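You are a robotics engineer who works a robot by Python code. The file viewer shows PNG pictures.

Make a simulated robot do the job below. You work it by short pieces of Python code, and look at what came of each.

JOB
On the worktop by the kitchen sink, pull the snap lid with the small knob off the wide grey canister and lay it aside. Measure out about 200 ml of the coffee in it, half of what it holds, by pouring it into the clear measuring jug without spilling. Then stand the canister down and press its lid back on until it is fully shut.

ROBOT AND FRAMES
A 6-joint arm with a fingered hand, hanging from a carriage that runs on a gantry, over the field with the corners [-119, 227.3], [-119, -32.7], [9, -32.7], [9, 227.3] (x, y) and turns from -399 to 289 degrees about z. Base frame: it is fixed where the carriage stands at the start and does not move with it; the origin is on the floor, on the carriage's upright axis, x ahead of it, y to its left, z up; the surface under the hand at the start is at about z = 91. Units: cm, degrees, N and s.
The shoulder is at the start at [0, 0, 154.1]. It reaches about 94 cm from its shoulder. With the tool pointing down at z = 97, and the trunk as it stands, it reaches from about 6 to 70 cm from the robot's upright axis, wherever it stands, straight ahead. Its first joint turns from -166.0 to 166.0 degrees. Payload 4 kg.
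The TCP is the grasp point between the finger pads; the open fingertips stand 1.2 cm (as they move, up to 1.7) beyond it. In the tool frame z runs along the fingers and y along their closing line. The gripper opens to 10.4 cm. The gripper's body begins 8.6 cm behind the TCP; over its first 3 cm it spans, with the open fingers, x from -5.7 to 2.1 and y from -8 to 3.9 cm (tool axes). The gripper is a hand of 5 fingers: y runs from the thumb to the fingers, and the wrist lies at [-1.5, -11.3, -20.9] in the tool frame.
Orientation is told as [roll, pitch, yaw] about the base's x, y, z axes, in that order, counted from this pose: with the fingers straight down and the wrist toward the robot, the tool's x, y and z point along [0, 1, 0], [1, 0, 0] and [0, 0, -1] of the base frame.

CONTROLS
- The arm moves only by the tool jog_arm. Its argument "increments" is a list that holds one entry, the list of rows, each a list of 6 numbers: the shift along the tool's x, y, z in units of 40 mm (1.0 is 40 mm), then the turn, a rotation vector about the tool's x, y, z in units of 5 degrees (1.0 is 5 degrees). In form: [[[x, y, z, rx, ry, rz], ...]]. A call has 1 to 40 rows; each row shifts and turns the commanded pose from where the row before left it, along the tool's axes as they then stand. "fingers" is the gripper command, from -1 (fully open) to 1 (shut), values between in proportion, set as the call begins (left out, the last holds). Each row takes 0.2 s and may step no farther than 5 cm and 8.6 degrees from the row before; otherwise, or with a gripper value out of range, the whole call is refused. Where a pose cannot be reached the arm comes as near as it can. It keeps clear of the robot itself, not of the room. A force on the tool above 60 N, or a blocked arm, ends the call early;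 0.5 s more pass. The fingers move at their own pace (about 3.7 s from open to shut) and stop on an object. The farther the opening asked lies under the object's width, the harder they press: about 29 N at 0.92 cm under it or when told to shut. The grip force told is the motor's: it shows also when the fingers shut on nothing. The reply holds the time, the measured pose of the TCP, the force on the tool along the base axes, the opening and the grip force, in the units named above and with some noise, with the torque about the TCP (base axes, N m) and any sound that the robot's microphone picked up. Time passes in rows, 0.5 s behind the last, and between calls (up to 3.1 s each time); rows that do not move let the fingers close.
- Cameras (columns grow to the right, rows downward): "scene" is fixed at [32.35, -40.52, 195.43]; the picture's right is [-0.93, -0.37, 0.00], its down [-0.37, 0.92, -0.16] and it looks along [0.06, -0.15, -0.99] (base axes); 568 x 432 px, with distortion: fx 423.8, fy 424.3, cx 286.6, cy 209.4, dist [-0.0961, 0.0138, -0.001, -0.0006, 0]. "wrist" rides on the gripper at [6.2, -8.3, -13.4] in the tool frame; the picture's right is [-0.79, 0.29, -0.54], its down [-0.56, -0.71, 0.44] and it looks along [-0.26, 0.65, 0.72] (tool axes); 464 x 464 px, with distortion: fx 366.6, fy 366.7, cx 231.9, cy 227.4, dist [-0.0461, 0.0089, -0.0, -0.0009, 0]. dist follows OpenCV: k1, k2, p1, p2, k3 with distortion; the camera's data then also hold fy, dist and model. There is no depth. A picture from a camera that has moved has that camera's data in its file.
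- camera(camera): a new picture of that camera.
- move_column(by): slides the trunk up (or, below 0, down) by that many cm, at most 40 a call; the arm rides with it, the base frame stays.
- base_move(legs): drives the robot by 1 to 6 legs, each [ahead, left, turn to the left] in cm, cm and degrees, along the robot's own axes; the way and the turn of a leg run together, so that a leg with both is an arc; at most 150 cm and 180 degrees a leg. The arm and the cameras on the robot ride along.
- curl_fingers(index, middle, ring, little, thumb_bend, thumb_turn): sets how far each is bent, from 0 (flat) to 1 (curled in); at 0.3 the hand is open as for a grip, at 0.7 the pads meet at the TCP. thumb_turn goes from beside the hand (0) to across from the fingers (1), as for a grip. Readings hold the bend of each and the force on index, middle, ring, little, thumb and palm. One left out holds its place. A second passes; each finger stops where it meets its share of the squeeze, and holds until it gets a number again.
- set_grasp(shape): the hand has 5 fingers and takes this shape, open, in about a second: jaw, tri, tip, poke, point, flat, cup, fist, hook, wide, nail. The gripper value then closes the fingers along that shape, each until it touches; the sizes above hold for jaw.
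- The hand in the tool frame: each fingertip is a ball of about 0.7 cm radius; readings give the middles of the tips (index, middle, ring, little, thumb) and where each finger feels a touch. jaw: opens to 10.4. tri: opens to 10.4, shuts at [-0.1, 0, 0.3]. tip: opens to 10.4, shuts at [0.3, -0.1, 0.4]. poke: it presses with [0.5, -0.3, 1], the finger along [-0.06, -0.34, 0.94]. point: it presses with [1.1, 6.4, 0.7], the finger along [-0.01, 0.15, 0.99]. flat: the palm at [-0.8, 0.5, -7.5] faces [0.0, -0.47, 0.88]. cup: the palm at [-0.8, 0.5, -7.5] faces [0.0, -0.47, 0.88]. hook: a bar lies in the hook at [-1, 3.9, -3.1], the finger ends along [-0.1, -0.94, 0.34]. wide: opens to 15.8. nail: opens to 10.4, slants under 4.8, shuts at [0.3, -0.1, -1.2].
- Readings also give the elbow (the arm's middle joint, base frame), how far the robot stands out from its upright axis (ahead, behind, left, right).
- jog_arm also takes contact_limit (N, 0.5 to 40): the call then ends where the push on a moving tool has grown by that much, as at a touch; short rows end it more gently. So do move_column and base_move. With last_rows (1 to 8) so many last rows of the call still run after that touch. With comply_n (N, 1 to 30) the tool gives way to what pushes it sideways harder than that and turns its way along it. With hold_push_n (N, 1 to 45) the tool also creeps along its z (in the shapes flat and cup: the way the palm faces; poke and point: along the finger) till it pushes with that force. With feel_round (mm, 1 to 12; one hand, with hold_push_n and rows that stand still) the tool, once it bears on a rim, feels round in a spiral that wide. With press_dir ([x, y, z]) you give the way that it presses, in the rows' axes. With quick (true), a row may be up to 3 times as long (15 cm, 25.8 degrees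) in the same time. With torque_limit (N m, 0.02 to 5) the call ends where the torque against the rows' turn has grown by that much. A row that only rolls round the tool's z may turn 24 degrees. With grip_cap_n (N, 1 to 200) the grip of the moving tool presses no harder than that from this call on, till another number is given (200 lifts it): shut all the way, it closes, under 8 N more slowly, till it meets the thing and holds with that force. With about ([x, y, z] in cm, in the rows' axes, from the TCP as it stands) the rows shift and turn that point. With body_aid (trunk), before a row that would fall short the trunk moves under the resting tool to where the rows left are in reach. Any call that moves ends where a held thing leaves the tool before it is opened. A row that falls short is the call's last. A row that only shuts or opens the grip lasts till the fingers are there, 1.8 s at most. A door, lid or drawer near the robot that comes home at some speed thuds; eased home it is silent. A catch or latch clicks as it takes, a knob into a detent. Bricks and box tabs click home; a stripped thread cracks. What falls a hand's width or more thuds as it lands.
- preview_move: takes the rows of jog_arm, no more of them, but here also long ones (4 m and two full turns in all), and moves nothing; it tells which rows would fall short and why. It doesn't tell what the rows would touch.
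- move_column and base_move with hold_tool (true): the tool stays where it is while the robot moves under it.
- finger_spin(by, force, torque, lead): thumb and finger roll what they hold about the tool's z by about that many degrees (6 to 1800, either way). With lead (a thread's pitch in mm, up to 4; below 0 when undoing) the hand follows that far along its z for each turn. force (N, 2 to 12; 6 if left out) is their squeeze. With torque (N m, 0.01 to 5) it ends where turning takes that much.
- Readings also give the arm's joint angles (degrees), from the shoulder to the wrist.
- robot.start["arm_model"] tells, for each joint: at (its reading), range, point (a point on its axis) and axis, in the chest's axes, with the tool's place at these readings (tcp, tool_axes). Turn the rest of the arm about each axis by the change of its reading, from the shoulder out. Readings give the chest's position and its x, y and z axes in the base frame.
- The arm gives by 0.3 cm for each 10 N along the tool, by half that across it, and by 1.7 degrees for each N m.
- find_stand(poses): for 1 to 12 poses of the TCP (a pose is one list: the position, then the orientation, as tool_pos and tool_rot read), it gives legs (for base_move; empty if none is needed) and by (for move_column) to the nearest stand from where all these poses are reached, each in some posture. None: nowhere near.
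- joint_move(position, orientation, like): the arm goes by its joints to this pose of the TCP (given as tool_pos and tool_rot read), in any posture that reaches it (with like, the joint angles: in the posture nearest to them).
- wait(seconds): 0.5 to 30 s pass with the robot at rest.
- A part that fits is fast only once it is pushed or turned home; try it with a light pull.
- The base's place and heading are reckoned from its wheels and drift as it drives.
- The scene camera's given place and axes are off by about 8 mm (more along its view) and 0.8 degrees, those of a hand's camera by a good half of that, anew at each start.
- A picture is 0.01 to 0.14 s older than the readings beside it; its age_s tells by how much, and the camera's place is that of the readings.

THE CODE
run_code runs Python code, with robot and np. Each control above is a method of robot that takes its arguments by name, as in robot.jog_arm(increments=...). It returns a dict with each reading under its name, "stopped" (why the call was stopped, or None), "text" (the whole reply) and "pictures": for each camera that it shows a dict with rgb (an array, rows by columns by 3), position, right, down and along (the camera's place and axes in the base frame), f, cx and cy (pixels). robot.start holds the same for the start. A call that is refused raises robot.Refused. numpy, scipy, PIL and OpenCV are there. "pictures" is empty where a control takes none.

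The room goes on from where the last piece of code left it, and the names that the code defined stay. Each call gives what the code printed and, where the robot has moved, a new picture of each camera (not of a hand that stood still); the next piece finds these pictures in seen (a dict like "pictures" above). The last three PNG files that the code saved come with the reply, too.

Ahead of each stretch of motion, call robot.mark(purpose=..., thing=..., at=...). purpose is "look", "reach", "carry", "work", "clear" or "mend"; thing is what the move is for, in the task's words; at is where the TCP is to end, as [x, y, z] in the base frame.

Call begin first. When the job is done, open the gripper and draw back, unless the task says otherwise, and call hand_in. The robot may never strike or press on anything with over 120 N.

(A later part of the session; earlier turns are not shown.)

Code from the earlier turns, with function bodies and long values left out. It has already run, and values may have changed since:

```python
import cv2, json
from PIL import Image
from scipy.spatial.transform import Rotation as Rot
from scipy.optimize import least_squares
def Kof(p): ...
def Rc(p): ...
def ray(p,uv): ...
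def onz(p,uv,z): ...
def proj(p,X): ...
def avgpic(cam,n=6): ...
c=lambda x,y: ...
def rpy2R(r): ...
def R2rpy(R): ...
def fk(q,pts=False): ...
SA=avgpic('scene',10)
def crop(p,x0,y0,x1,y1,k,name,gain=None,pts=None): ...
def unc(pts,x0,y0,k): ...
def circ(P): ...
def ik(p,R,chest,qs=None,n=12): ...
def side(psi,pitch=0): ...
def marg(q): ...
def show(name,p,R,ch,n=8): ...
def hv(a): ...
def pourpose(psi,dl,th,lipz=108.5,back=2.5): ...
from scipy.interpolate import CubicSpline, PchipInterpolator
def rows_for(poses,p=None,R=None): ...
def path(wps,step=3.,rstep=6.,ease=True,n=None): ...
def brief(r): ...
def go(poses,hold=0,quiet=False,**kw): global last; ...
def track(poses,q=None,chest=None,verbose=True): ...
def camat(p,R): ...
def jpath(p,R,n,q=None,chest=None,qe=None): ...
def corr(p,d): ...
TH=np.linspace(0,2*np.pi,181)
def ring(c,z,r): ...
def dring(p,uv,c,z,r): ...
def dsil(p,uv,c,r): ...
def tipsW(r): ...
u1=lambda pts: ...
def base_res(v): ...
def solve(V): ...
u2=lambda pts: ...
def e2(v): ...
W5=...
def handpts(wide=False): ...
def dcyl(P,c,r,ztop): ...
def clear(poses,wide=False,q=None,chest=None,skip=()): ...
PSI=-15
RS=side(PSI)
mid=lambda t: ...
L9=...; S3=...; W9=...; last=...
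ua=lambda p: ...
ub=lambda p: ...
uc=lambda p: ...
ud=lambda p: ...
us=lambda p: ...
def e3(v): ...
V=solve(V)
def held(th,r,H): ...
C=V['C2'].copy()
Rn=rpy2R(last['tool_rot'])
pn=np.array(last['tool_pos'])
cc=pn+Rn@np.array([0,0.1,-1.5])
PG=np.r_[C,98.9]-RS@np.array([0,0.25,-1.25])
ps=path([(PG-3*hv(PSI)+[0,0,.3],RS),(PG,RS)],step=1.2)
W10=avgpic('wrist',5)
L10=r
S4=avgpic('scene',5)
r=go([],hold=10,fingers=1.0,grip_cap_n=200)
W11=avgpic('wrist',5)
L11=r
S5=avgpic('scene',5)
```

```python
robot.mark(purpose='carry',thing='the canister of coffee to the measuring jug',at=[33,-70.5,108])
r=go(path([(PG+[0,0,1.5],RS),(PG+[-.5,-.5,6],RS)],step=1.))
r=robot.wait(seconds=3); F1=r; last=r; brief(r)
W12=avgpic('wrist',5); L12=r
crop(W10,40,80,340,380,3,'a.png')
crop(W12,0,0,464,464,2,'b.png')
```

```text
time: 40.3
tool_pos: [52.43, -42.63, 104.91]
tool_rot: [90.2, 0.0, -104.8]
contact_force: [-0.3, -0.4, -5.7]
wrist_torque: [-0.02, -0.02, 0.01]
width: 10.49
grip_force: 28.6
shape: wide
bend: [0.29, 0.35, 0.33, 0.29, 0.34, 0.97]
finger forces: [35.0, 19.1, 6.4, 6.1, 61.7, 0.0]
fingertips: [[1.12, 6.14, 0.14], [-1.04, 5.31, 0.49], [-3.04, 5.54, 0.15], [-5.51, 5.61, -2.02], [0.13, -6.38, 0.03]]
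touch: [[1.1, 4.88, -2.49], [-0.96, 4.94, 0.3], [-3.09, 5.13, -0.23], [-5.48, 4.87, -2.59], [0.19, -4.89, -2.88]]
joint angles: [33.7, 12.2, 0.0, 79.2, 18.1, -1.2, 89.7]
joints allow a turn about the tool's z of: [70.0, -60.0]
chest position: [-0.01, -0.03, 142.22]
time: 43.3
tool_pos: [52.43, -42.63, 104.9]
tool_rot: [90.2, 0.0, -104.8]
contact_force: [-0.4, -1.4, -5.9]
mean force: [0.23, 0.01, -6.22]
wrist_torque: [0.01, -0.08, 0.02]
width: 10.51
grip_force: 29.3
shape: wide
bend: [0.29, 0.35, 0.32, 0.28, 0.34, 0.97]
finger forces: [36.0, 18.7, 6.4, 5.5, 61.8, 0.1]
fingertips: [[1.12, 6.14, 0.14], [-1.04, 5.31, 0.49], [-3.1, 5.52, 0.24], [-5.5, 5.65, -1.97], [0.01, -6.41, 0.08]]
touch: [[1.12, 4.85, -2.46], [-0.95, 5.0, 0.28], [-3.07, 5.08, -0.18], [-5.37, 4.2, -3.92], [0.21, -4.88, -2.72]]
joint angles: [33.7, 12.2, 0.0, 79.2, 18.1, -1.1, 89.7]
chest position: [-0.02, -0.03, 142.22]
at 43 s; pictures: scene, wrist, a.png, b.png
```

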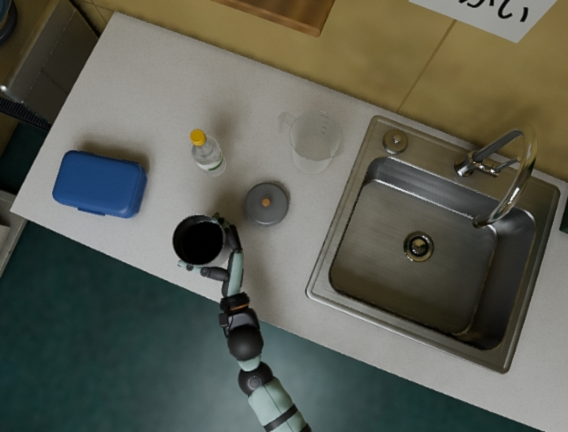

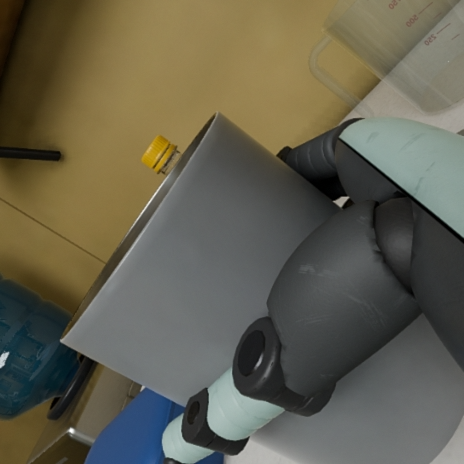

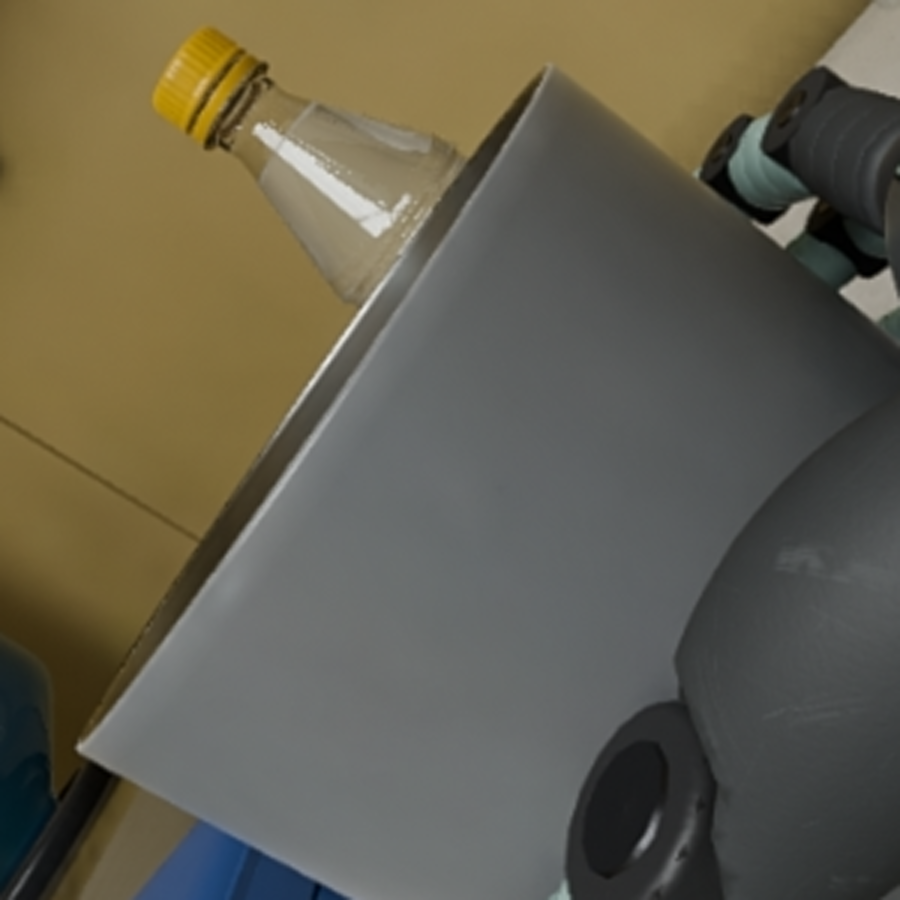

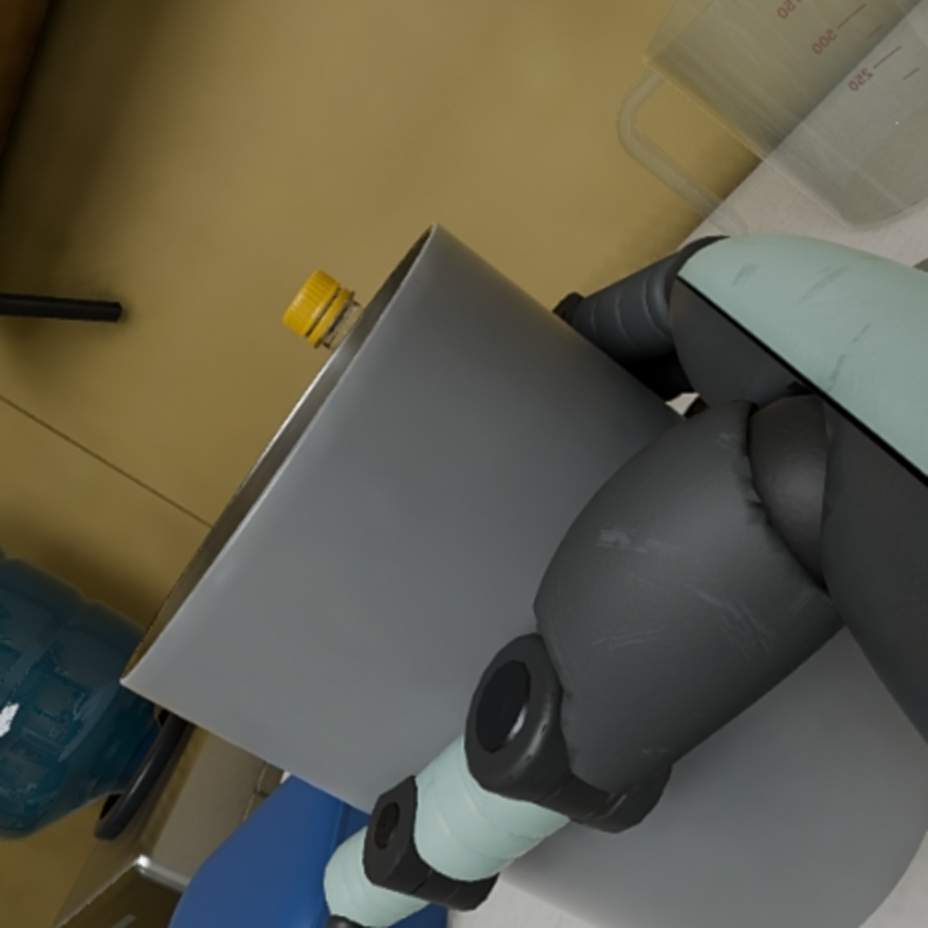

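```python
ue=lambda p:unc(p,40,80,3)
def e4(v):
    w=corr(W10,v['dw']); w12=corr(W12,v['dw'])
    return [dring(w,ue([(525,112),(470,195),(410,288),(365,357),(300,455),(250,524),(180,618),(110,710),(340,343),(315,378),(290,416),(125,660),(500,122)]),v['C2'],v['zr'],(v['rc']+v['ri'])/2)/1.2,
            dsil(w,ue([(570,78),(650,140),(780,243),(870,322),(100,765),(200,820),(340,893)]),v['C2'],v['rc'])/1.2,
            (proj(w12,[v['m125'],v['m250'],v['m500']])-unc([(911,74),(887,57),(852,16)],0,0,2)).ravel(),
            (proj(w,v['cap'])-ue([(178,62)])).ravel()/1.5,(proj(w12,v['cap'])-unc([(298,294)],0,0,2)).ravel()/1.5,(proj(corr(W9,v['dw']),v['cap'])-unc([(181,356)],0,0,2)).ravel()/1.5]
extra=[e2,e3,e4]; V=solve(V); C=V['C2'].copy(); J=V['J'].copy()
def xcam(p,o,Rm):
    c=dict(p); c['position']=Rm.T@(p['position']-o); c['right'],c['down'],c['along']=Rc(p)@Rm; return c
Hc=V['zr']-V['zt']
def inhand(Wp,L,rim,sil,bot):
    w=corr(Wp,V['dw']); Rt=rpy2R(L['tool_rot']); pt=np.array(L['tool_pos'])
    B=np.array([[0,0,1],[0,-1,0],[1,0,0.]])
    def f(x):
        c=xcam(w,pt+Rt@x[:3],Rt@Rot.from_rotvec(np.radians([0,x[3],x[4]])).as_matrix()@B)
        return np.r_[dring(c,rim,np.zeros(2),0,(V['rc']+V['ri'])/2),dsil(c,sil,np.zeros(2),V['rc']),dring(c,bot,np.zeros(2),-Hc+.1,V['rc']-.05)/2]
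    o=least_squares(f,[5.4,0,-1,0,0],loss='soft_l1'); print('rim centre, tilt y,z',o.x,'rms',np.sqrt(np.mean(o.fun**2)).round(2))
    return o.x[:3],Rot.from_rotvec(np.radians([0,o.x[3],o.x[4]])).as_matrix()@B
uf=lambda p:unc(p,0,0,2)
OC,RCAN=inhand(W12,L12,uf([(415,263),(380,320),(340,383),(300,443),(260,500),(215,563),(170,623),(140,665),(320,375),(300,402),(280,432),(400,262),(165,612)]),uf([(450,237),(500,273),(560,318),(670,405),(140,692),(200,724),(290,772),(360,808),(510,886),(580,923)]),uf([(922,835),(900,880),(865,921)]))
```

```text
dw [-0.04  0.34 -0.2   0.02  0.37 -0.24] +- [0.05 0.04 0.12 0.06 0.09 0.1 ]
ds [ 0.08  0.19  1.16 -0.59 -0.34  0.12] +- [0.36 0.41 0.3  0.24 0.21 0.15]
zt 91.23 +- 0.06
C [ 51.7  -42.02] +- [0.04 0.08]
rc 5.24 +- 0.02
rl 5.45 +- 0.03
zl 103.24 +- 0.09
zs 104.78 +- 0.12
zk 107.03 +- 0.09
cap [ 59.83 -61.32 112.7 ] +- [0.09 0.14 0.09]
plug [ 19.38 -84.5   93.64] +- [0.18 0.29 0.28]
c1 [ 26.38 -40.09  90.81] +- [0.19 0.13 0.34]
ye -30.64 +- 0.11
J [ 37.87 -73.12] +- [0.08 0.12]
rjb 5.05 +- 0.07
rj 5.83 +- 0.04
zj 105.58 +- 0.08
C2 [ 51.67 -41.83] +- [0.06 0.09]
zr 104.65 +- 0.05
ri 5.11 +- 0.03
zq 96.54 +- 0.58
m125 [ 35.39 -77.78  93.21] +- [0.07 0.21 0.14]
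m250 [ 35.69 -77.88  94.87] +- [0.07 0.23 0.15]
m500 [ 35.54 -78.22  97.82] +- [0.07 0.2  0.12]
m1000 [ 35.38 -78.43 103.25] +- [0.06 0.22 0.12]
rms [0.8, 0.9, 0.7, 0.7, 0.6, 0.6, 0.9, 0.5, 0.4, 0.2, 1.1, 0.8, 0.9, 0.3, 0.6, 1.5, 0.8, 1.1, 0.2, 0.4, 0.5, 0.4, 0.3, 0.4, 0.2, 0.1, 0.5, 0.5, 0.7, 0.4, 0.4, 0.6, 0.8, 0.5, 0.6, 0.9, 0.5, 0.4, 0.6, 0.1, 1.3, 1.4, 0.6, 0.4, 0.4, 4.3, 0.7, 0.7, 0.1, 0.2, 0.4]
rim centre, tilt y,z [ 5.36 -0.22 -0.96 -0.45  0.07] rms 0.77
at 43 s; pictures: none, as the robot has not moved
```

```python
def dring2(p,uv,c,z,r,side_):
    a0=np.arctan2(p['position'][1]-c[1],p['position'][0]-c[0]); D=np.linalg.norm(p['position'][:2]-c); b=np.arccos(r/D)
    a=a0+(np.linspace(-b,b,60) if side_=='near' else np.linspace(b,2*np.pi-b,80))
    P=proj(p,np.c_[c[0]+r*np.cos(a),c[1]+r*np.sin(a),np.full(len(a),z)]); M=(P[1:]+P[:-1])/2; T=np.diff(P,axis=0); T/=np.linalg.norm(T,axis=1)[:,None]
    i=np.linalg.norm(np.array(uv)[:,None]-M,axis=2).argmin(1); d=uv-M[i]
    return d[:,0]*T[i,1]-d[:,1]*T[i,0]
def e4(v):
    w=corr(W10,v['dw']); w12=corr(W12,v['dw']); rm=(v['rc']+v['ri'])/2
    return [dring2(w,ue([(525,112),(470,195),(410,288),(365,357),(300,455),(250,524),(180,618),(110,710)]),v['C2'],v['zr'],rm,'near')/2,dring2(w,ue([(340,343),(315,378),(290,416),(125,660),(500,122)]),v['C2'],v['zr'],rm,'far')/2,
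            dsil(w,ue([(570,78),(650,140),(780,243),(870,322),(100,765),(200,820),(340,893)]),v['C2'],v['rc'])/2,
            (proj(w12,[v['m125'],v['m250'],v['m500']])-unc([(911,74),(887,57),(852,16)],0,0,2)).ravel(),
            (proj(w,v['cap'])-ue([(178,62)])).ravel()/1.5,(proj(w12,v['cap'])-unc([(298,294)],0,0,2)).ravel()/1.5,(proj(corr(W9,v['dw']),v['cap'])-unc([(181,356)],0,0,2)).ravel()/1.5]
extra=[e2,e3,e4]; V=solve(V); C=V['C2'].copy(); J=V['J'].copy(); Hc=V['zr']-V['zt']
RIM12=uf([(415,263),(380,320),(340,383),(300,443),(260,500),(215,563),(170,623),(140,665),(320,375),(300,402),(280,432),(400,262),(165,612)]);SIL12=uf([(450,237),(500,273),(560,318),(670,405),(140,692),(200,724),(290,772),(360,808),(510,886),(580,923)]);BOT12=uf([(922,835),(900,880),(865,921)])
OC,RCAN=inhand(W12,L12,RIM12,SIL12,BOT12)
for W_,L_ in((W9,L9),(W10,L10),(W11,L11),(W12,L12)): print(rpy2R(L_['tool_rot']).T@(W_['position']-L_['tool_pos']))
crop(corr(W10,V['dw']),40,80,340,380,3,'a.png',pts=ring(C,V['zr'],5.18))
```

```text
dw [-0.11  0.32 -0.28  0.07  0.28 -0.15] +- [0.05 0.05 0.13 0.07 0.09 0.1 ]
ds [ 0.02  0.2   1.04 -0.58 -0.37  0.11] +- [0.36 0.41 0.3  0.24 0.21 0.15]
zt 91.22 +- 0.06
C [ 51.69 -41.97] +- [0.05 0.09]
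rc 5.25 +- 0.02
rl 5.46 +- 0.03
zl 103.26 +- 0.09
zs 104.78 +- 0.12
zk 107.03 +- 0.09
cap [ 59.85 -61.3  112.72] +- [0.09 0.14 0.09]
plug [ 19.37 -84.42  93.84] +- [0.18 0.29 0.28]
c1 [ 26.35 -40.06  90.81] +- [0.19 0.13 0.33]
ye -30.6 +- 0.12
J [ 37.85 -73.12] +- [0.08 0.12]
rjb 5.04 +- 0.07
rj 5.85 +- 0.04
zj 105.62 +- 0.08
C2 [ 51.7  -41.82] +- [0.06 0.1 ]
zr 104.63 +- 0.05
ri 5.11 +- 0.03
zq 96.46 +- 0.58
m125 [ 35.35 -77.8   93.25] +- [0.07 0.21 0.14]
m250 [ 35.64 -77.9   94.92] +- [0.07 0.22 0.15]
m500 [ 35.51 -78.23  97.87] +- [0.07 0.21 0.12]
m1000 [ 35.36 -78.44 103.29] +- [0.07 0.22 0.12]
rms [0.8, 0.6, 0.6, 0.7, 0.5, 0.6, 0.9, 0.4, 0.4, 0.2, 1.1, 0.9, 0.8, 0.3, 0.8, 1.4, 0.7, 1.5, 0.3, 0.4, 0.5, 0.4, 0.3, 0.4, 0.2, 0.2, 0.5, 0.4, 0.6, 0.4, 0.4, 0.8, 0.9, 0.7, 0.7, 0.7, 0.5, 0.4, 0.8, 0.1, 1.3, 1.6, 0.7, 0.4, 0.8, 1.0, 1.0, 0.5, 0.7, 0.1, 0.2, 0.3]
rim centre, tilt y,z [ 5.41 -0.26 -0.97 -0.59  0.07] rms 0.74
[  6.29  -8.49 -13.37]
[  6.21  -8.45 -13.42]
[  6.11  -8.44 -13.37]
[  6.13  -8.44 -13.48]
at 43 s; pictures: a.png
```

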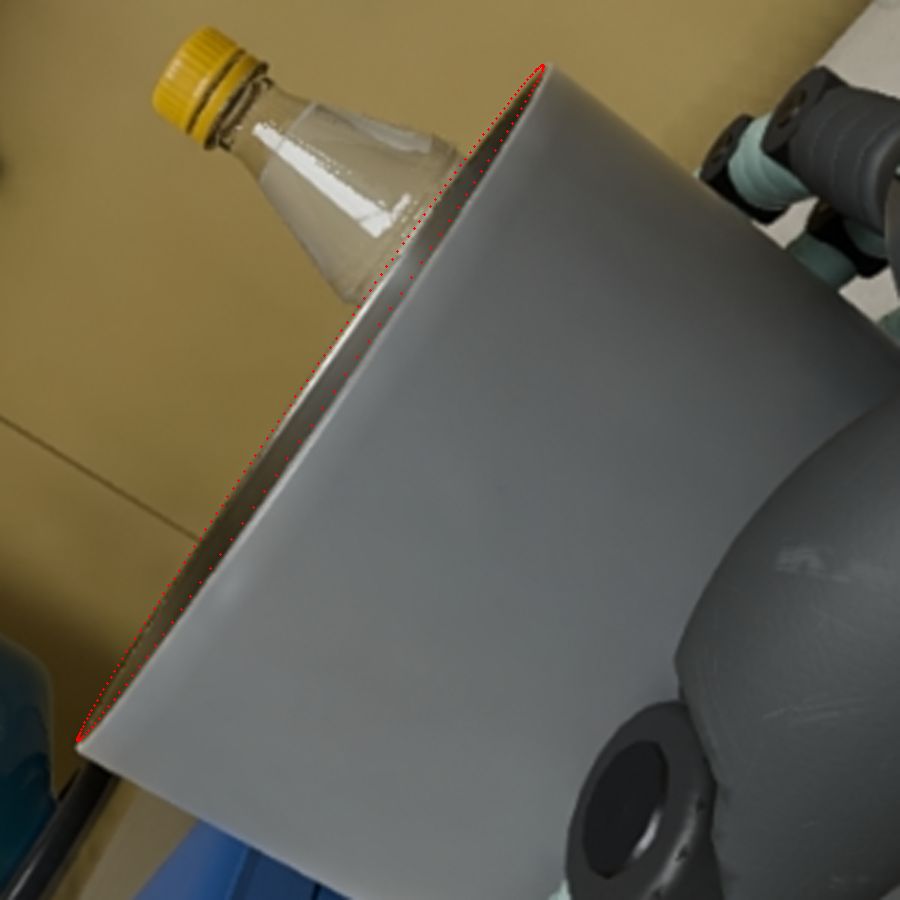

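```python
OC=np.array([5.45,-0.26,-0.97])
def pour(psi,dl,th,h,back):
    R=side(psi); d=hv(psi+dl); ax=np.cross([0,0,1],d)
    lip_t=OC+R.T@d*5.2
    R2=Rot.from_rotvec(ax*np.radians(th)).as_matrix()@R
    return np.r_[J,V['zj']+h]-d*back-R2@lip_t,R2
def canpts(p,R,n=15,m=4):
    P=np.vstack([ring([0,0],-z,5.25)[::m] for z in np.linspace(0,Hc,n)]); return (P@RCAN.T+OC)@R.T+p
sp=onz(corr(W5,V['dw']),uc([(885,722)]),V['zj'])[0]; print('spout',sp,sp[:2]-J, onz(corr(SA,V['ds']),unc([(775,570)],265,95,10),V['zj']))
aS=np.arctan2(*(sp[:2]-J)[::-1]); rS=np.linalg.norm(sp[:2]-J)
rr=5.95+(rS+.1-5.95)*np.exp(-(np.angle(np.exp(1j*(TH-aS)))/.3)**2)
JR=np.c_[J[0]+rr*np.cos(TH),J[1]+rr*np.sin(TH),np.full(len(TH),V['zj']+.05)]
JALL=np.vstack([JR-[0,0,z] for z in(0,1,2,4,6,8)])
def gap(p,R):
    L=((JALL-p)@R-OC)@RCAN; dr=np.hypot(L[:,0],L[:,1])-5.25; dz=np.maximum(L[:,2],-Hc-L[:,2])
    g=np.where((dr>0)&(dz>0),np.hypot(dr,dz),np.maximum(dr,dz)).min()
    T=np.array(last['fingertips'])@R.T+p
    return round(g,1),round(np.linalg.norm(T[:,None]-JALL,axis=2).min()-1,1)
tiles=[]
for psi,dl in((-28,0),(-30,12),(-35,25)):
    print(psi,dl,[(th,gap(*pour(psi,dl,th,h,2.5))) for th,h in((50,4.8),(58,3.6),(71,2.4))])
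    p,R=pour(psi,dl,70,2.5,2.5); show('q',p,R,last['chest position'],3)
    cm=corr(camat(p,R),V['dw']); im=W12['rgb'].copy()
    for P,col in((JR,(255,0,0)),(ring(J,94.2,5.1),(0,255,255)),([V['m125'],V['m250']],(255,255,0))):
        for u,v in proj(cm,P): cv2.circle(im,(int(u),int(v)),1,col,-1)
    im2=S5['rgb'].copy()
    for u,v in proj(corr(S5,V['ds']),canpts(p,R)): im2[int(v),int(u)]=(255,0,0)
    tiles.append(np.vstack([im,cv2.resize(im2[60:215,260:415],(464,464))]))
Image.fromarray(np.hstack(tiles)).save('a.png')
```

```text
spout [ 30.98 -71.67 105.62] [-6.87  1.45] [[ 31.15 -71.68 105.62]]
-28 0 [(50, (np.float64(1.0), np.float64(4.7))), (58, (np.float64(0.8), np.float64(4.6))), (71, (np.float64(0.9), np.float64(4.9)))]
   q [[57, 54, 55, 57, -62, 6]]
-30 12 [(50, (np.float64(0.7), np.float64(4.6))), (58, (np.float64(0.6), np.float64(4.4))), (71, (np.float64(0.7), np.float64(4.5)))]
   q [[58, 48, 63, 47, -54, 6]]
-35 25 [(50, (np.float64(0.7), np.float64(3.1))), (58, (np.float64(0.6), np.float64(3.0))), (71, (np.float64(0.7), np.float64(3.2)))]
   q [[59, 42, 67, 38, -42, 9]]
at 43 s; pictures: a.png
```

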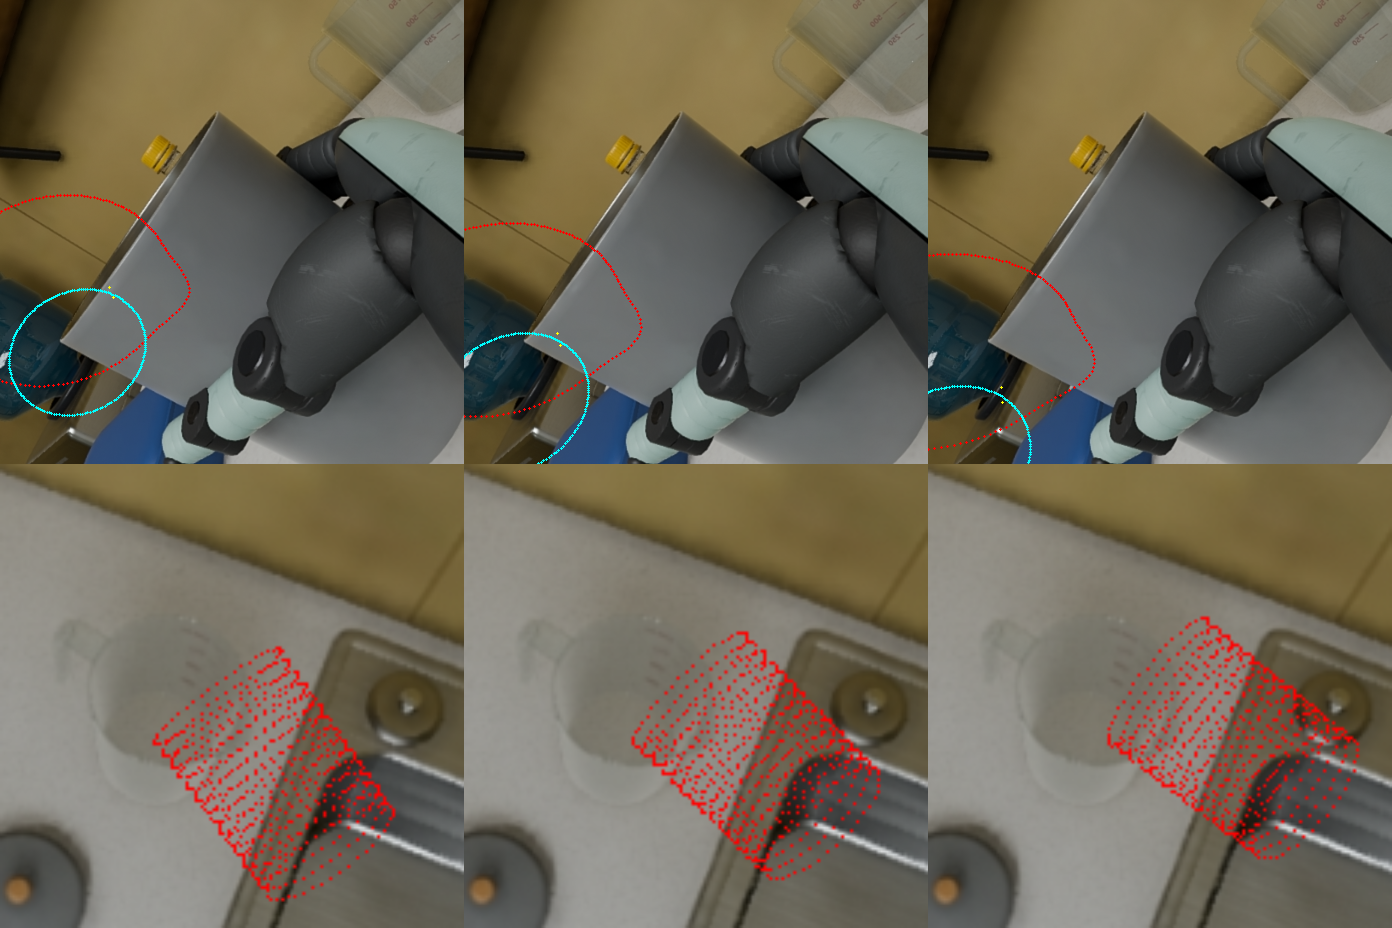

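```python
PS,DL=-34,5
fh=PchipInterpolator([0,20,35,50,58,64,71,76],[6.3,6.3,5.9,4.9,3.8,3.1,2.5,2.1]); fb=PchipInterpolator([0,20,35,50,58,76],[10,7.2,4.9,3.0,2.5,2.5])
PP=lambda th:pour(PS,DL,th,float(fh(th)),float(fb(th)))
ps=path([([40,-53.5,106.5],side(-25)),PP(8),PP(20),PP(35),PP(50)],step=1.8,rstep=3.6,n=40)
Q=clear(ps,skip=('can',)); print([gap(*x)[0] .item() for x in ps]); print(min(gap(*x)[1] for x in ps))
print(np.abs(np.array(rows_for(ps))).max(0))
ps2=[PP(t) for t in range(50,77,2)]; clear(ps2,q=Q[-1],skip=('can',)); print([gap(*x)[0].item() for x in ps2])
print(robot.preview_move(increments=[rows_for(ps)])['text'])
for p,R in ps[::3]: print(p,R2rpy(R))
```

```text
err 0.0 min [ 33.  10.  78.  -3. -57.  33.] max [73. 37. 86. 36. -2. 89.] dq 5.2
{'jug': (3.7, 16, 5), 'bottle': (10.6, 2, 2), 'lid': (4.2, 8, 2), 'top': (7.4, 0, 0), 'tap': (8.3, 24, 17)}
[22.7, 22.4, 21.9, 21.2, 20.4, 19.4, 18.2, 16.8, 15.3, 13.9, 12.4, 11.0, 9.7, 8.4, 7.0, 5.8, 4.7, 3.8, 3.4, 3.2, 3.1, 3.1, 3.1, 3.1, 3.0, 2.8, 2.7, 2.5, 2.3, 2.2, 2.0, 1.8, 1.7, 1.6, 1.6, 1.5, 1.4, 1.4, 1.4, 1.4]
4.1
[0.12 0.55 0.22 0.22 0.72 0.06]
err 0.0 min [ 54.  37.  45.  36. -58.   2.] max [ 60.  59.  78.  64. -54.  33.] dq 3.9
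{'jug': (4.3, 13, 14), 'bottle': (19.5, 13, 21), 'lid': (16.1, 6, 11), 'top': (14.6, 0, 2), 'tap': (12.0, 0, 17)}
[1.4, 1.3, 1.2, 1.1, 1.0, 1.0, 1.0, 0.9, 1.0, 1.0, 1.0, 1.0, 1.0, 1.0]
every row is in reach
fingertips at the last pose, as now bent (base frame): [[26.4, -74.2, 111.3], [25.6, -72.9, 109.6], [23.9, -72.3, 108.5], [21.1, -70.6, 108.6], [32.3, -63.2, 109.8]]
[ 52.35 -42.56 104.92] [  90.      0.   -105.09]
[ 51.1  -43.66 105.12] [  90.      0.   -106.08]
[ 48.47 -45.97 105.54] [  90.      0.   -108.19]
[ 44.6  -49.39 106.07] [  90.     0.  -111.3]
[ 40.56 -53.   106.46] [  90.      0.   -114.55]
[ 35.9  -57.12 106.67] [  88.09   -0.05 -117.15]
[ 30.65 -61.73 106.78] [  85.87   -0.2  -119.64]
[ 26.63 -65.41 106.92] [  83.66   -0.45 -122.12]
[ 25.6  -66.81 107.28] [  79.21   -0.94 -123.91]
[ 26.38 -67.15 108.41] [  68.37   -1.85 -123.65]
[ 27.38 -67.71 109.33] [  57.52   -2.69 -123.22]
[ 28.27 -68.2  109.92] [  48.02   -3.35 -122.71]
[ 28.81 -68.5  110.2 ] [  42.21   -3.71 -122.36]
[ 29.01 -68.61 110.28] [  40.11   -3.83 -122.22]
at 43 s; pictures: scene, wrist
```

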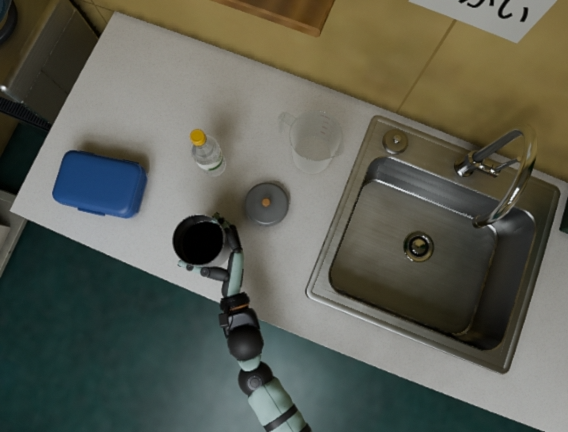

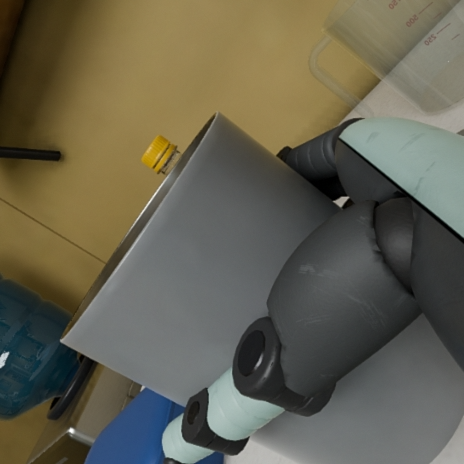

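```python
robot.mark(purpose='carry',thing='the canister of coffee to the measuring jug',at=PP(50)[0].tolist())
r=go(ps)
r=robot.wait(seconds=3); F2=r; last=r; print(r['mean force'])
W13=avgpic('wrist',5); L13=r; S6=avgpic('scene',5)
pt,Rt=np.array(r['tool_pos']),rpy2R(r['tool_rot'])
crop(corr(W13,V['dw']),0,0,464,464,2,'a.png',pts=np.vstack([JR[::2],ring(J,V['zt'],V['rjb'])[::3],canpts(pt,Rt,2,2)]))
crop(S6,260,60,415,215,6,'b.png')
```

```text
time: 51.8
tool_pos: [28.89, -68.53, 110.2]
tool_rot: [40.2, -3.8, -122.4]
contact_force: [-0.2, -0.7, -6.3]
wrist_torque: [-0.08, -0.14, -0.03]
width: 10.51
grip_force: 28.8
shape: wide
bend: [0.29, 0.35, 0.33, 0.27, 0.34, 0.96]
finger forces: [34.2, 18.8, 6.7, 12.3, 64.1, 0.0]
fingertips: [[1.12, 6.14, 0.14], [-1.04, 5.31, 0.49], [-3.12, 5.5, 0.02], [-5.5, 5.65, -1.97], [0.2, -6.46, -0.01]]
touch: [[1.08, 4.89, -2.51], [-1.01, 4.87, 0.34], [-3.07, 5.1, -0.11], [-5.29, 3.9, -3.88], [0.34, -5.0, -2.73]]
joint angles: [60.5, 37.3, 0.0, 78.1, 36.4, -57.0, 33.5]
joints allow a turn about the tool's z of: [90.0, -110.0]
chest position: [-0.01, -0.02, 142.22]
[0.07, 0.04, -5.97]
at 55 s; pictures: scene, wrist, a.png, b.png
```

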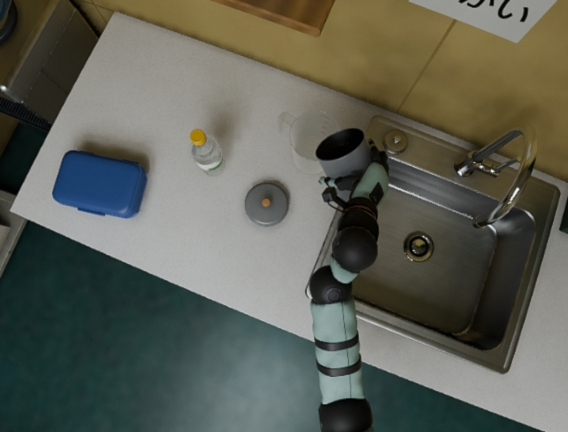

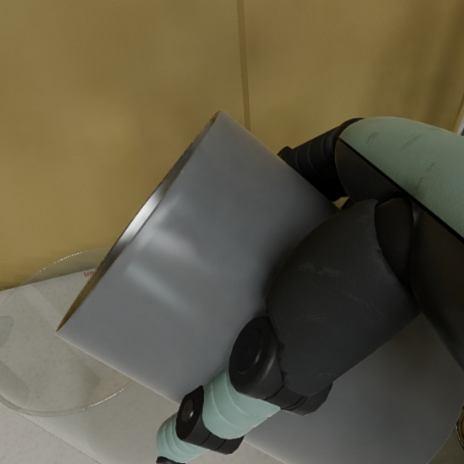

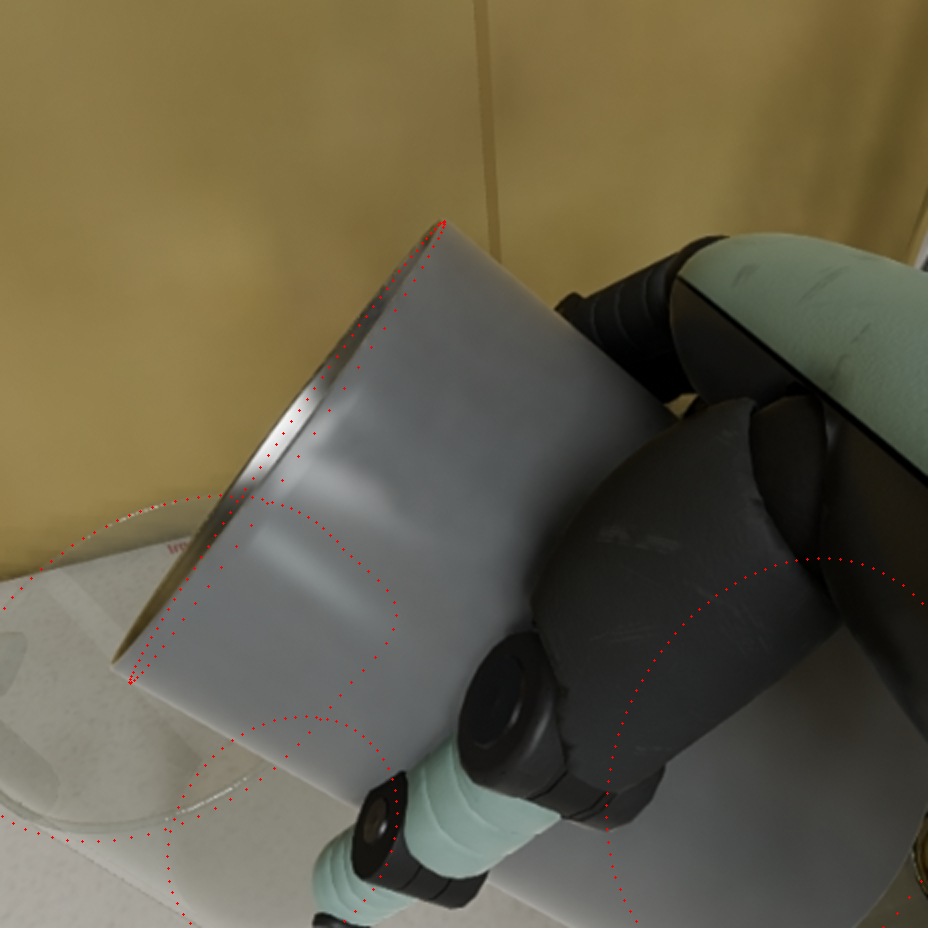

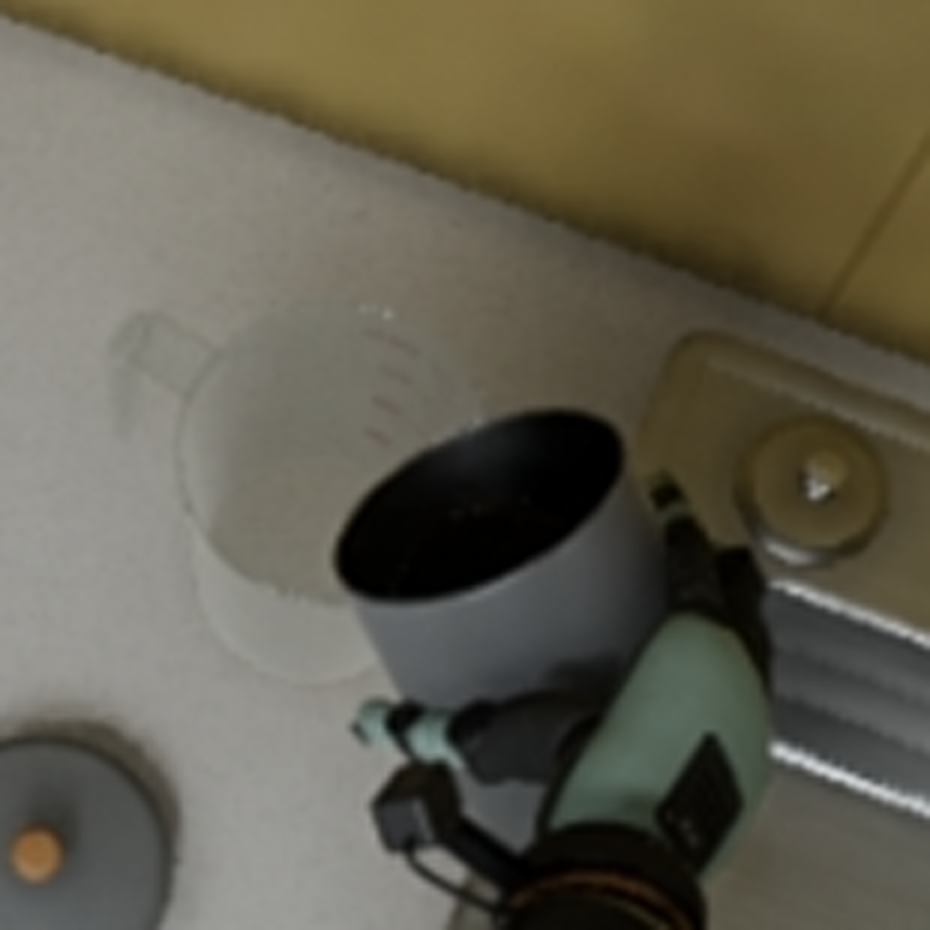

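```python
from scipy.ndimage import map_coordinates, gaussian_filter
Bm=np.array([[0,0,1],[0,-1,0],[1,0,0.]])
def snap(img,P,T,w,sign=0):
    N=np.c_[-T[:,1],T[:,0]]; N/=np.linalg.norm(N,axis=1)[:,None]; t=np.arange(-w,w+.01,.2); out=[];st=[]
    for p,n in zip(P,N):
        q=p+t[:,None]*n; v=np.stack([map_coordinates(img[...,k],[q[:,1],q[:,0]],order=1,mode='nearest') for k in range(3)],1)
        v=gaussian_filter(v,(3,0)); g=np.linalg.norm(np.gradient(v,axis=0),axis=1); i=g.argmax(); out.append(q[i]); st.append(g[i]*5)
    return np.array(out),np.array(st)
def autohand(Wp,L,x0,name=None):
    w=corr(Wp,V['dw']); Rt=rpy2R(L['tool_rot']); pt=np.array(L['tool_pos']); img=Wp['rgb'].astype(float); x=np.array(x0,float); Z=np.zeros(2)
    cam=lambda x:xcam(w,pt+Rt@x[:3],Rt@Rot.from_rotvec(np.radians([0,x[3],x[4]])).as_matrix()@Bm)
    for ww in(5,3,2):
        c=cam(x); a0=np.arctan2(c['position'][1],c['position'][0]); b=np.arccos(V['rc']/np.linalg.norm(c['position'][:2]))
        def get(P,ok,w_=ww):
            U=proj(c,P); T=np.gradient(U,axis=0); m=np.array([ok(u) for u in U]); q,s_=snap(img,U[m],T[m],w_); return q[s_>3]
        cy=lambda a,z,r=V['rc']:np.c_[r*np.cos(a),r*np.sin(a),z]
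        z=np.linspace(-.3,-Hc+.5,50); oks=lambda u:(u[1]<200 and u[0]<275) or (u[1]>300 and u[0]<175) or (u[1]>435 and 255<u[0] and u[1]<460)
        sil=np.vstack([get(cy(np.full(50,a0+sg*b),z),oks) for sg in(1,-1)])
        far=get(cy(a0+np.linspace(b+.05,2*np.pi-b-.05,40),np.zeros(40)),lambda u:True,min(ww,3))
        near=get(cy(a0+np.linspace(-b+.4,b-.4,30),np.zeros(30),V['ri']),lambda u:True,min(ww,3))
        bot=get(cy(a0+np.linspace(-b,b,60),np.full(60,-Hc+.1)),lambda u:u[0]<460 and 400<u[1]<460 and u[0]>400)
        def f(x):
            c=cam(x); return np.r_[dring2(c,far,Z,0,V['rc']-.05,'far'),dring2(c,near,Z,0,V['ri']+.03,'near'),dsil(c,sil,Z,V['rc']),dring(c,bot,Z,-Hc+.1,V['rc']-.05)/3 if len(bot) else []]
        o=least_squares(f,x,loss='soft_l1'); x=o.x
    Rc_=Rot.from_rotvec(np.radians([0,x[3],x[4]])).as_matrix()@Bm; axw=Rt@Rc_[:,2]
    dn=np.array([0,0,-1.])+axw*axw[2]; dn/=np.linalg.norm(dn); lip=pt+Rt@x[:3]+5.2*dn
    print('x',x,'rms',np.sqrt(np.mean(o.fun**2)).round(2),'tilt',np.degrees(np.arccos(axw[2])).round(2),'heading',np.degrees(np.arctan2(axw[1],axw[0])).round(1),'lip-J',lip-np.r_[J,V['zj']])
    if name: crop(cam(x),0,0,464,464,2,name,pts=np.vstack([ring(Z,-z_,V['rc'])[::2] for z_ in(0,Hc)]))
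    return x,Rc_
X12,_=autohand(W12,L12,[5.41,-.26,-.97,-.59,.07])
o,R_=inhand(W13,L13,uf([(420,258),(370,330),(320,405),(270,473),(220,535),(170,598),(130,648),(400,263),(320,368),(270,435),(215,508),(160,590)]),uf([(455,230),(500,265),(555,310),(670,407),(125,672),(200,715),(290,766),(355,804),(500,886),(565,924)]),uf([(920,830),(892,878),(855,921)]))
rv=Rot.from_matrix(R_@Bm.T).as_rotvec(degrees=True)
X13,R13=autohand(W13,L13,np.r_[o,rv[1:]],'a.png')
```

```text
x [ 5.47 -0.31 -1.05 -0.39  0.04] rms 0.43 tilt 0.19 heading -25.6 lip-J [18.32 28.81  4.73]
rim centre, tilt y,z [ 5.52 -0.09 -0.81 -0.66  1.82] rms 1.48
x [ 5.53 -0.21 -0.96 -0.77  2.55] rms 0.82 tilt 50.5 heading -32.7 lip-J [-2.88  1.28  4.84]
at 55 s; pictures: a.png
```

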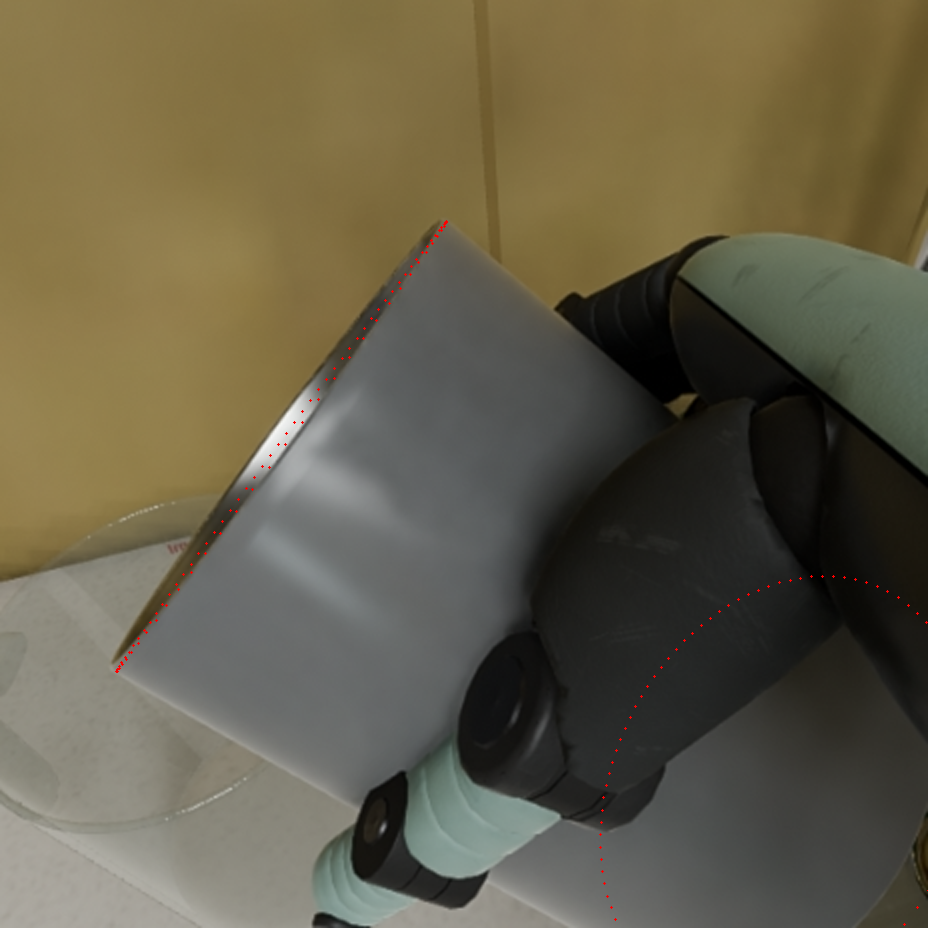

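```python
def manhand(Wp,L,near,far,sil,bot,name=None):
    w=corr(Wp,V['dw']); Rt=rpy2R(L['tool_rot']); pt=np.array(L['tool_pos']); Z=np.zeros(2)
    cam=lambda x:xcam(w,pt+Rt@x[:3],Rt@Rot.from_rotvec(np.radians([0,x[3],x[4]])).as_matrix()@Bm)
    def f(x):
        c=cam(x); return np.r_[dring2(c,far,Z,0,V['rc']-.05,'far'),dring2(c,near,Z,0,V['ri']+.03,'near'),dsil(c,sil,Z,V['rc']),dring(c,bot,Z,-Hc+.1,V['rc']-.05)/3]
    o=least_squares(f,[5.4,0,-1,0,0],loss='soft_l1'); print(o.x,o.fun.round(1)); return o.x
x=manhand(W12,L12,RIM12[:8],RIM12[8:],SIL12,BOT12); X12,_=autohand(W12,L12,x,'b.png')
x=manhand(W13,L13,uf([(420,258),(370,330),(320,405),(270,473),(220,535),(170,598),(130,648)]),uf([(400,263),(320,368),(270,435),(215,508),(160,590)]),uf([(455,230),(500,265),(555,310),(670,407),(125,672),(200,715),(290,766),(355,804),(500,886),(565,924)]),uf([(920,830),(892,878),(855,921)]))
X13,R13=autohand(W13,L13,x,'a.png')
```

```text
[ 5.42 -0.27 -1.   -0.51  0.09] [ 0.3 -0.2  0.1 -0.9  1.5  0.3  0.1 -0.4 -0.6 -0.2  0.2  0.8 -0.2 -0.8
  0.2  0.9  0.7 -0.3 -0.2  0.1  0.1  0.7  1.3 -1.  -0.5 -0.5]
x [ 5.47 -0.31 -1.05 -0.39  0.04] rms 0.43 tilt 0.19 heading -26.8 lip-J [18.27 28.71  4.73]
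[ 5.67 -0.14 -0.95  0.98  1.5 ] [-0.8  0.2  0.4 -0.4  0.5  0.3  0.5 -1.1 -1.2  0.1  0.6  0.1 -1.   0.
  0.5  0.9 -0.1 -0.2 -0.4  0.1  0.6  1.3  0.  -0.4 -0.6]
x [ 5.71 -0.26 -1.04  1.07  1.51] rms 0.47 tilt 48.72 heading -31.2 lip-J [-2.62  1.3   5.11]
at 55 s; pictures: b.png, a.png
```

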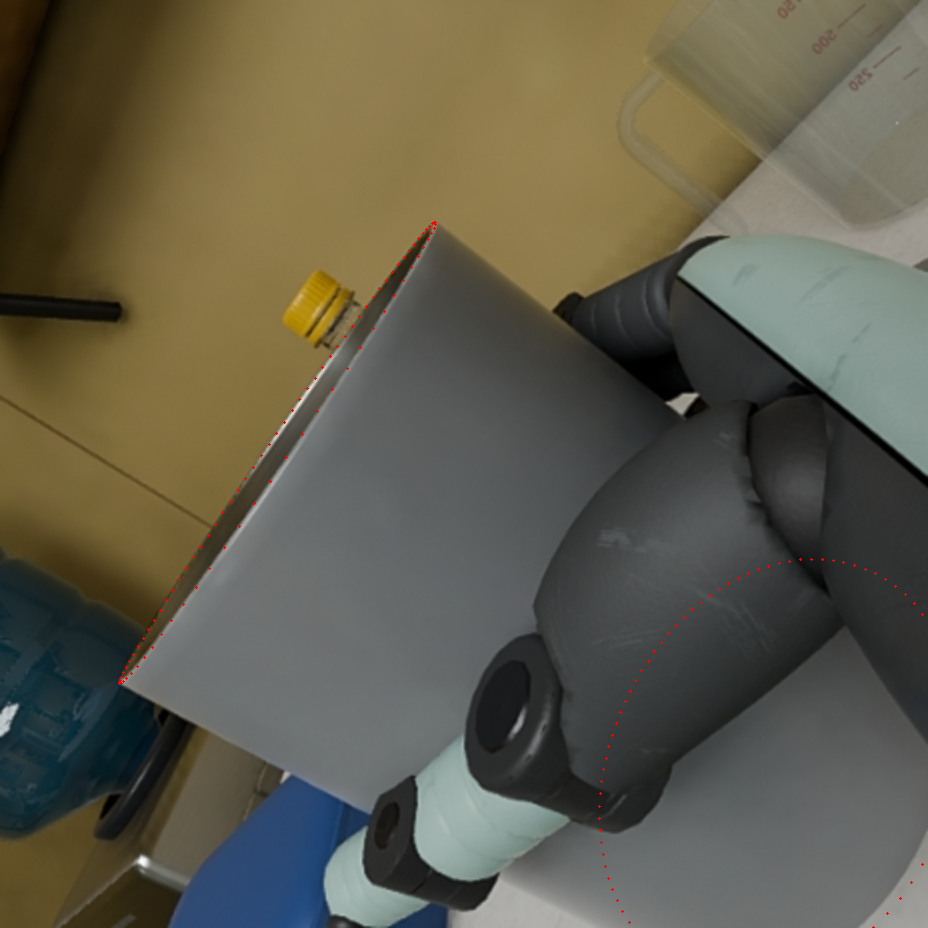

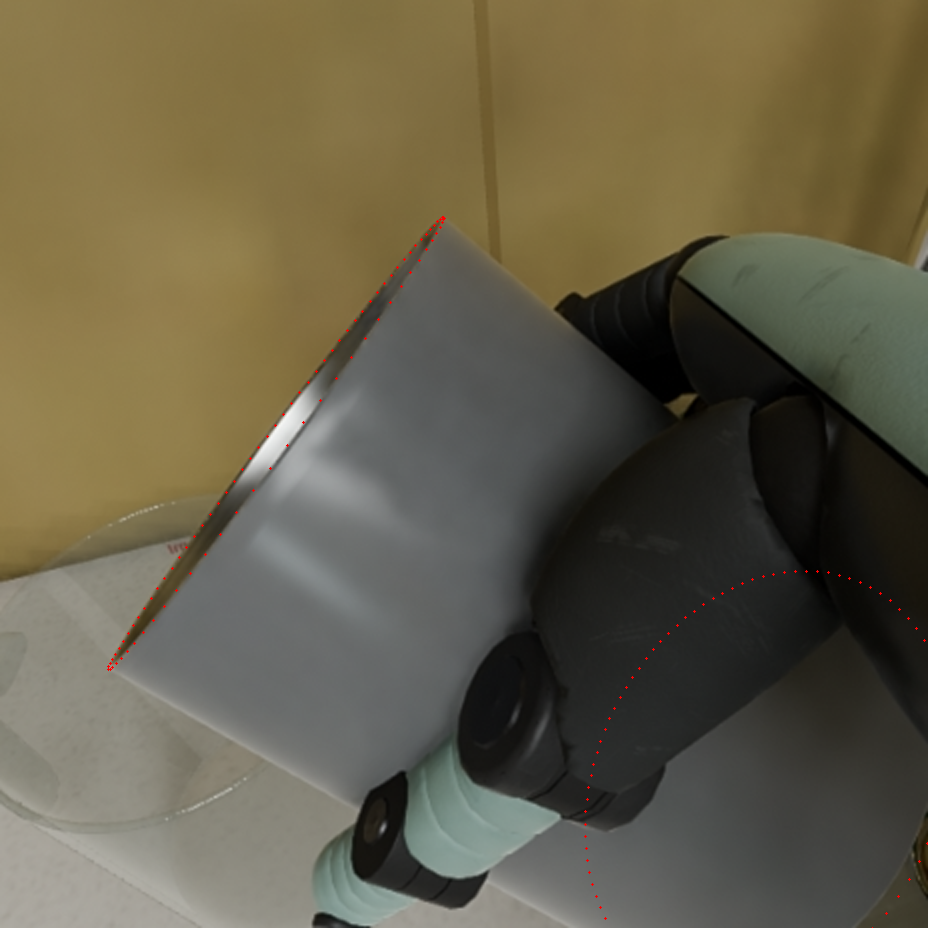

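```python
robot.mark(purpose='work',thing='pour about 200 ml of coffee into the measuring jug',at=PP(71)[0].tolist())
ths=np.r_[50.6,51.7,53,54.3,55.6,56.8,57.9,58.9,np.linspace(59.7,69.3,15),69.75,70]
r=go([PP(t) for t in ths])
Wp=r['pictures'].get('wrist') or robot.camera(camera='wrist')['pictures']['wrist']
crop(Wp,0,180,284,464,3,'b.png')
r=robot.wait(seconds=1.5); print(r['mean force'])
r=robot.wait(seconds=2.5); F3=r; last=r; print(r['mean force'])
W14=avgpic('wrist',5); L14=r; S7=avgpic('scene',5)
X14,R14=autohand(W14,L14,X13)
crop(corr(W14,V['dw']),0,250,214,464,5,'a.png',pts=np.vstack([JR[::2],ring(J,V['zt'],V['rjb'])[::3]]))
crop(S7,260,60,415,215,6,'c.png')
```

```text
time: 60.8
tool_pos: [29.59, -69.06, 110.27]
tool_rot: [20.3, -4.7, -120.6]
contact_force: [-0.1, -0.2, -4.1]
wrist_torque: [-0.07, -0.1, 0.03]
width: 10.5
grip_force: 29.3
shape: wide
bend: [0.29, 0.35, 0.33, 0.28, 0.34, 0.96]
finger forces: [34.0, 18.5, 6.6, 13.6, 64.3, 0.1]
fingertips: [[1.12, 6.14, 0.14], [-0.95, 5.16, 0.49], [-3.04, 5.42, 0.09], [-5.51, 5.64, -1.93], [0.17, -6.37, 0.03]]
touch: [[1.08, 4.95, -2.49], [-1.04, 4.89, 0.28], [-3.07, 4.99, -0.15], [-5.29, 3.89, -3.78], [0.45, -4.99, -2.81]]
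joint angles: [55.4, 53.1, 0.0, 56.0, 60.8, -56.3, 5.4]
joints allow a turn about the tool's z of: [20.0, -100.0]
chest position: [-0.0, -0.02, 142.23]
[0.03, -0.01, -5.1]
[-0.1, -0.03, -4.81]
x [ 5.62 -0.2  -0.98  1.3   1.74] rms 0.63 tilt 68.23 heading -30.6 lip-J [-2.14  0.94  2.71]
at 66 s; pictures: scene, wrist, b.png, a.png, c.png
```

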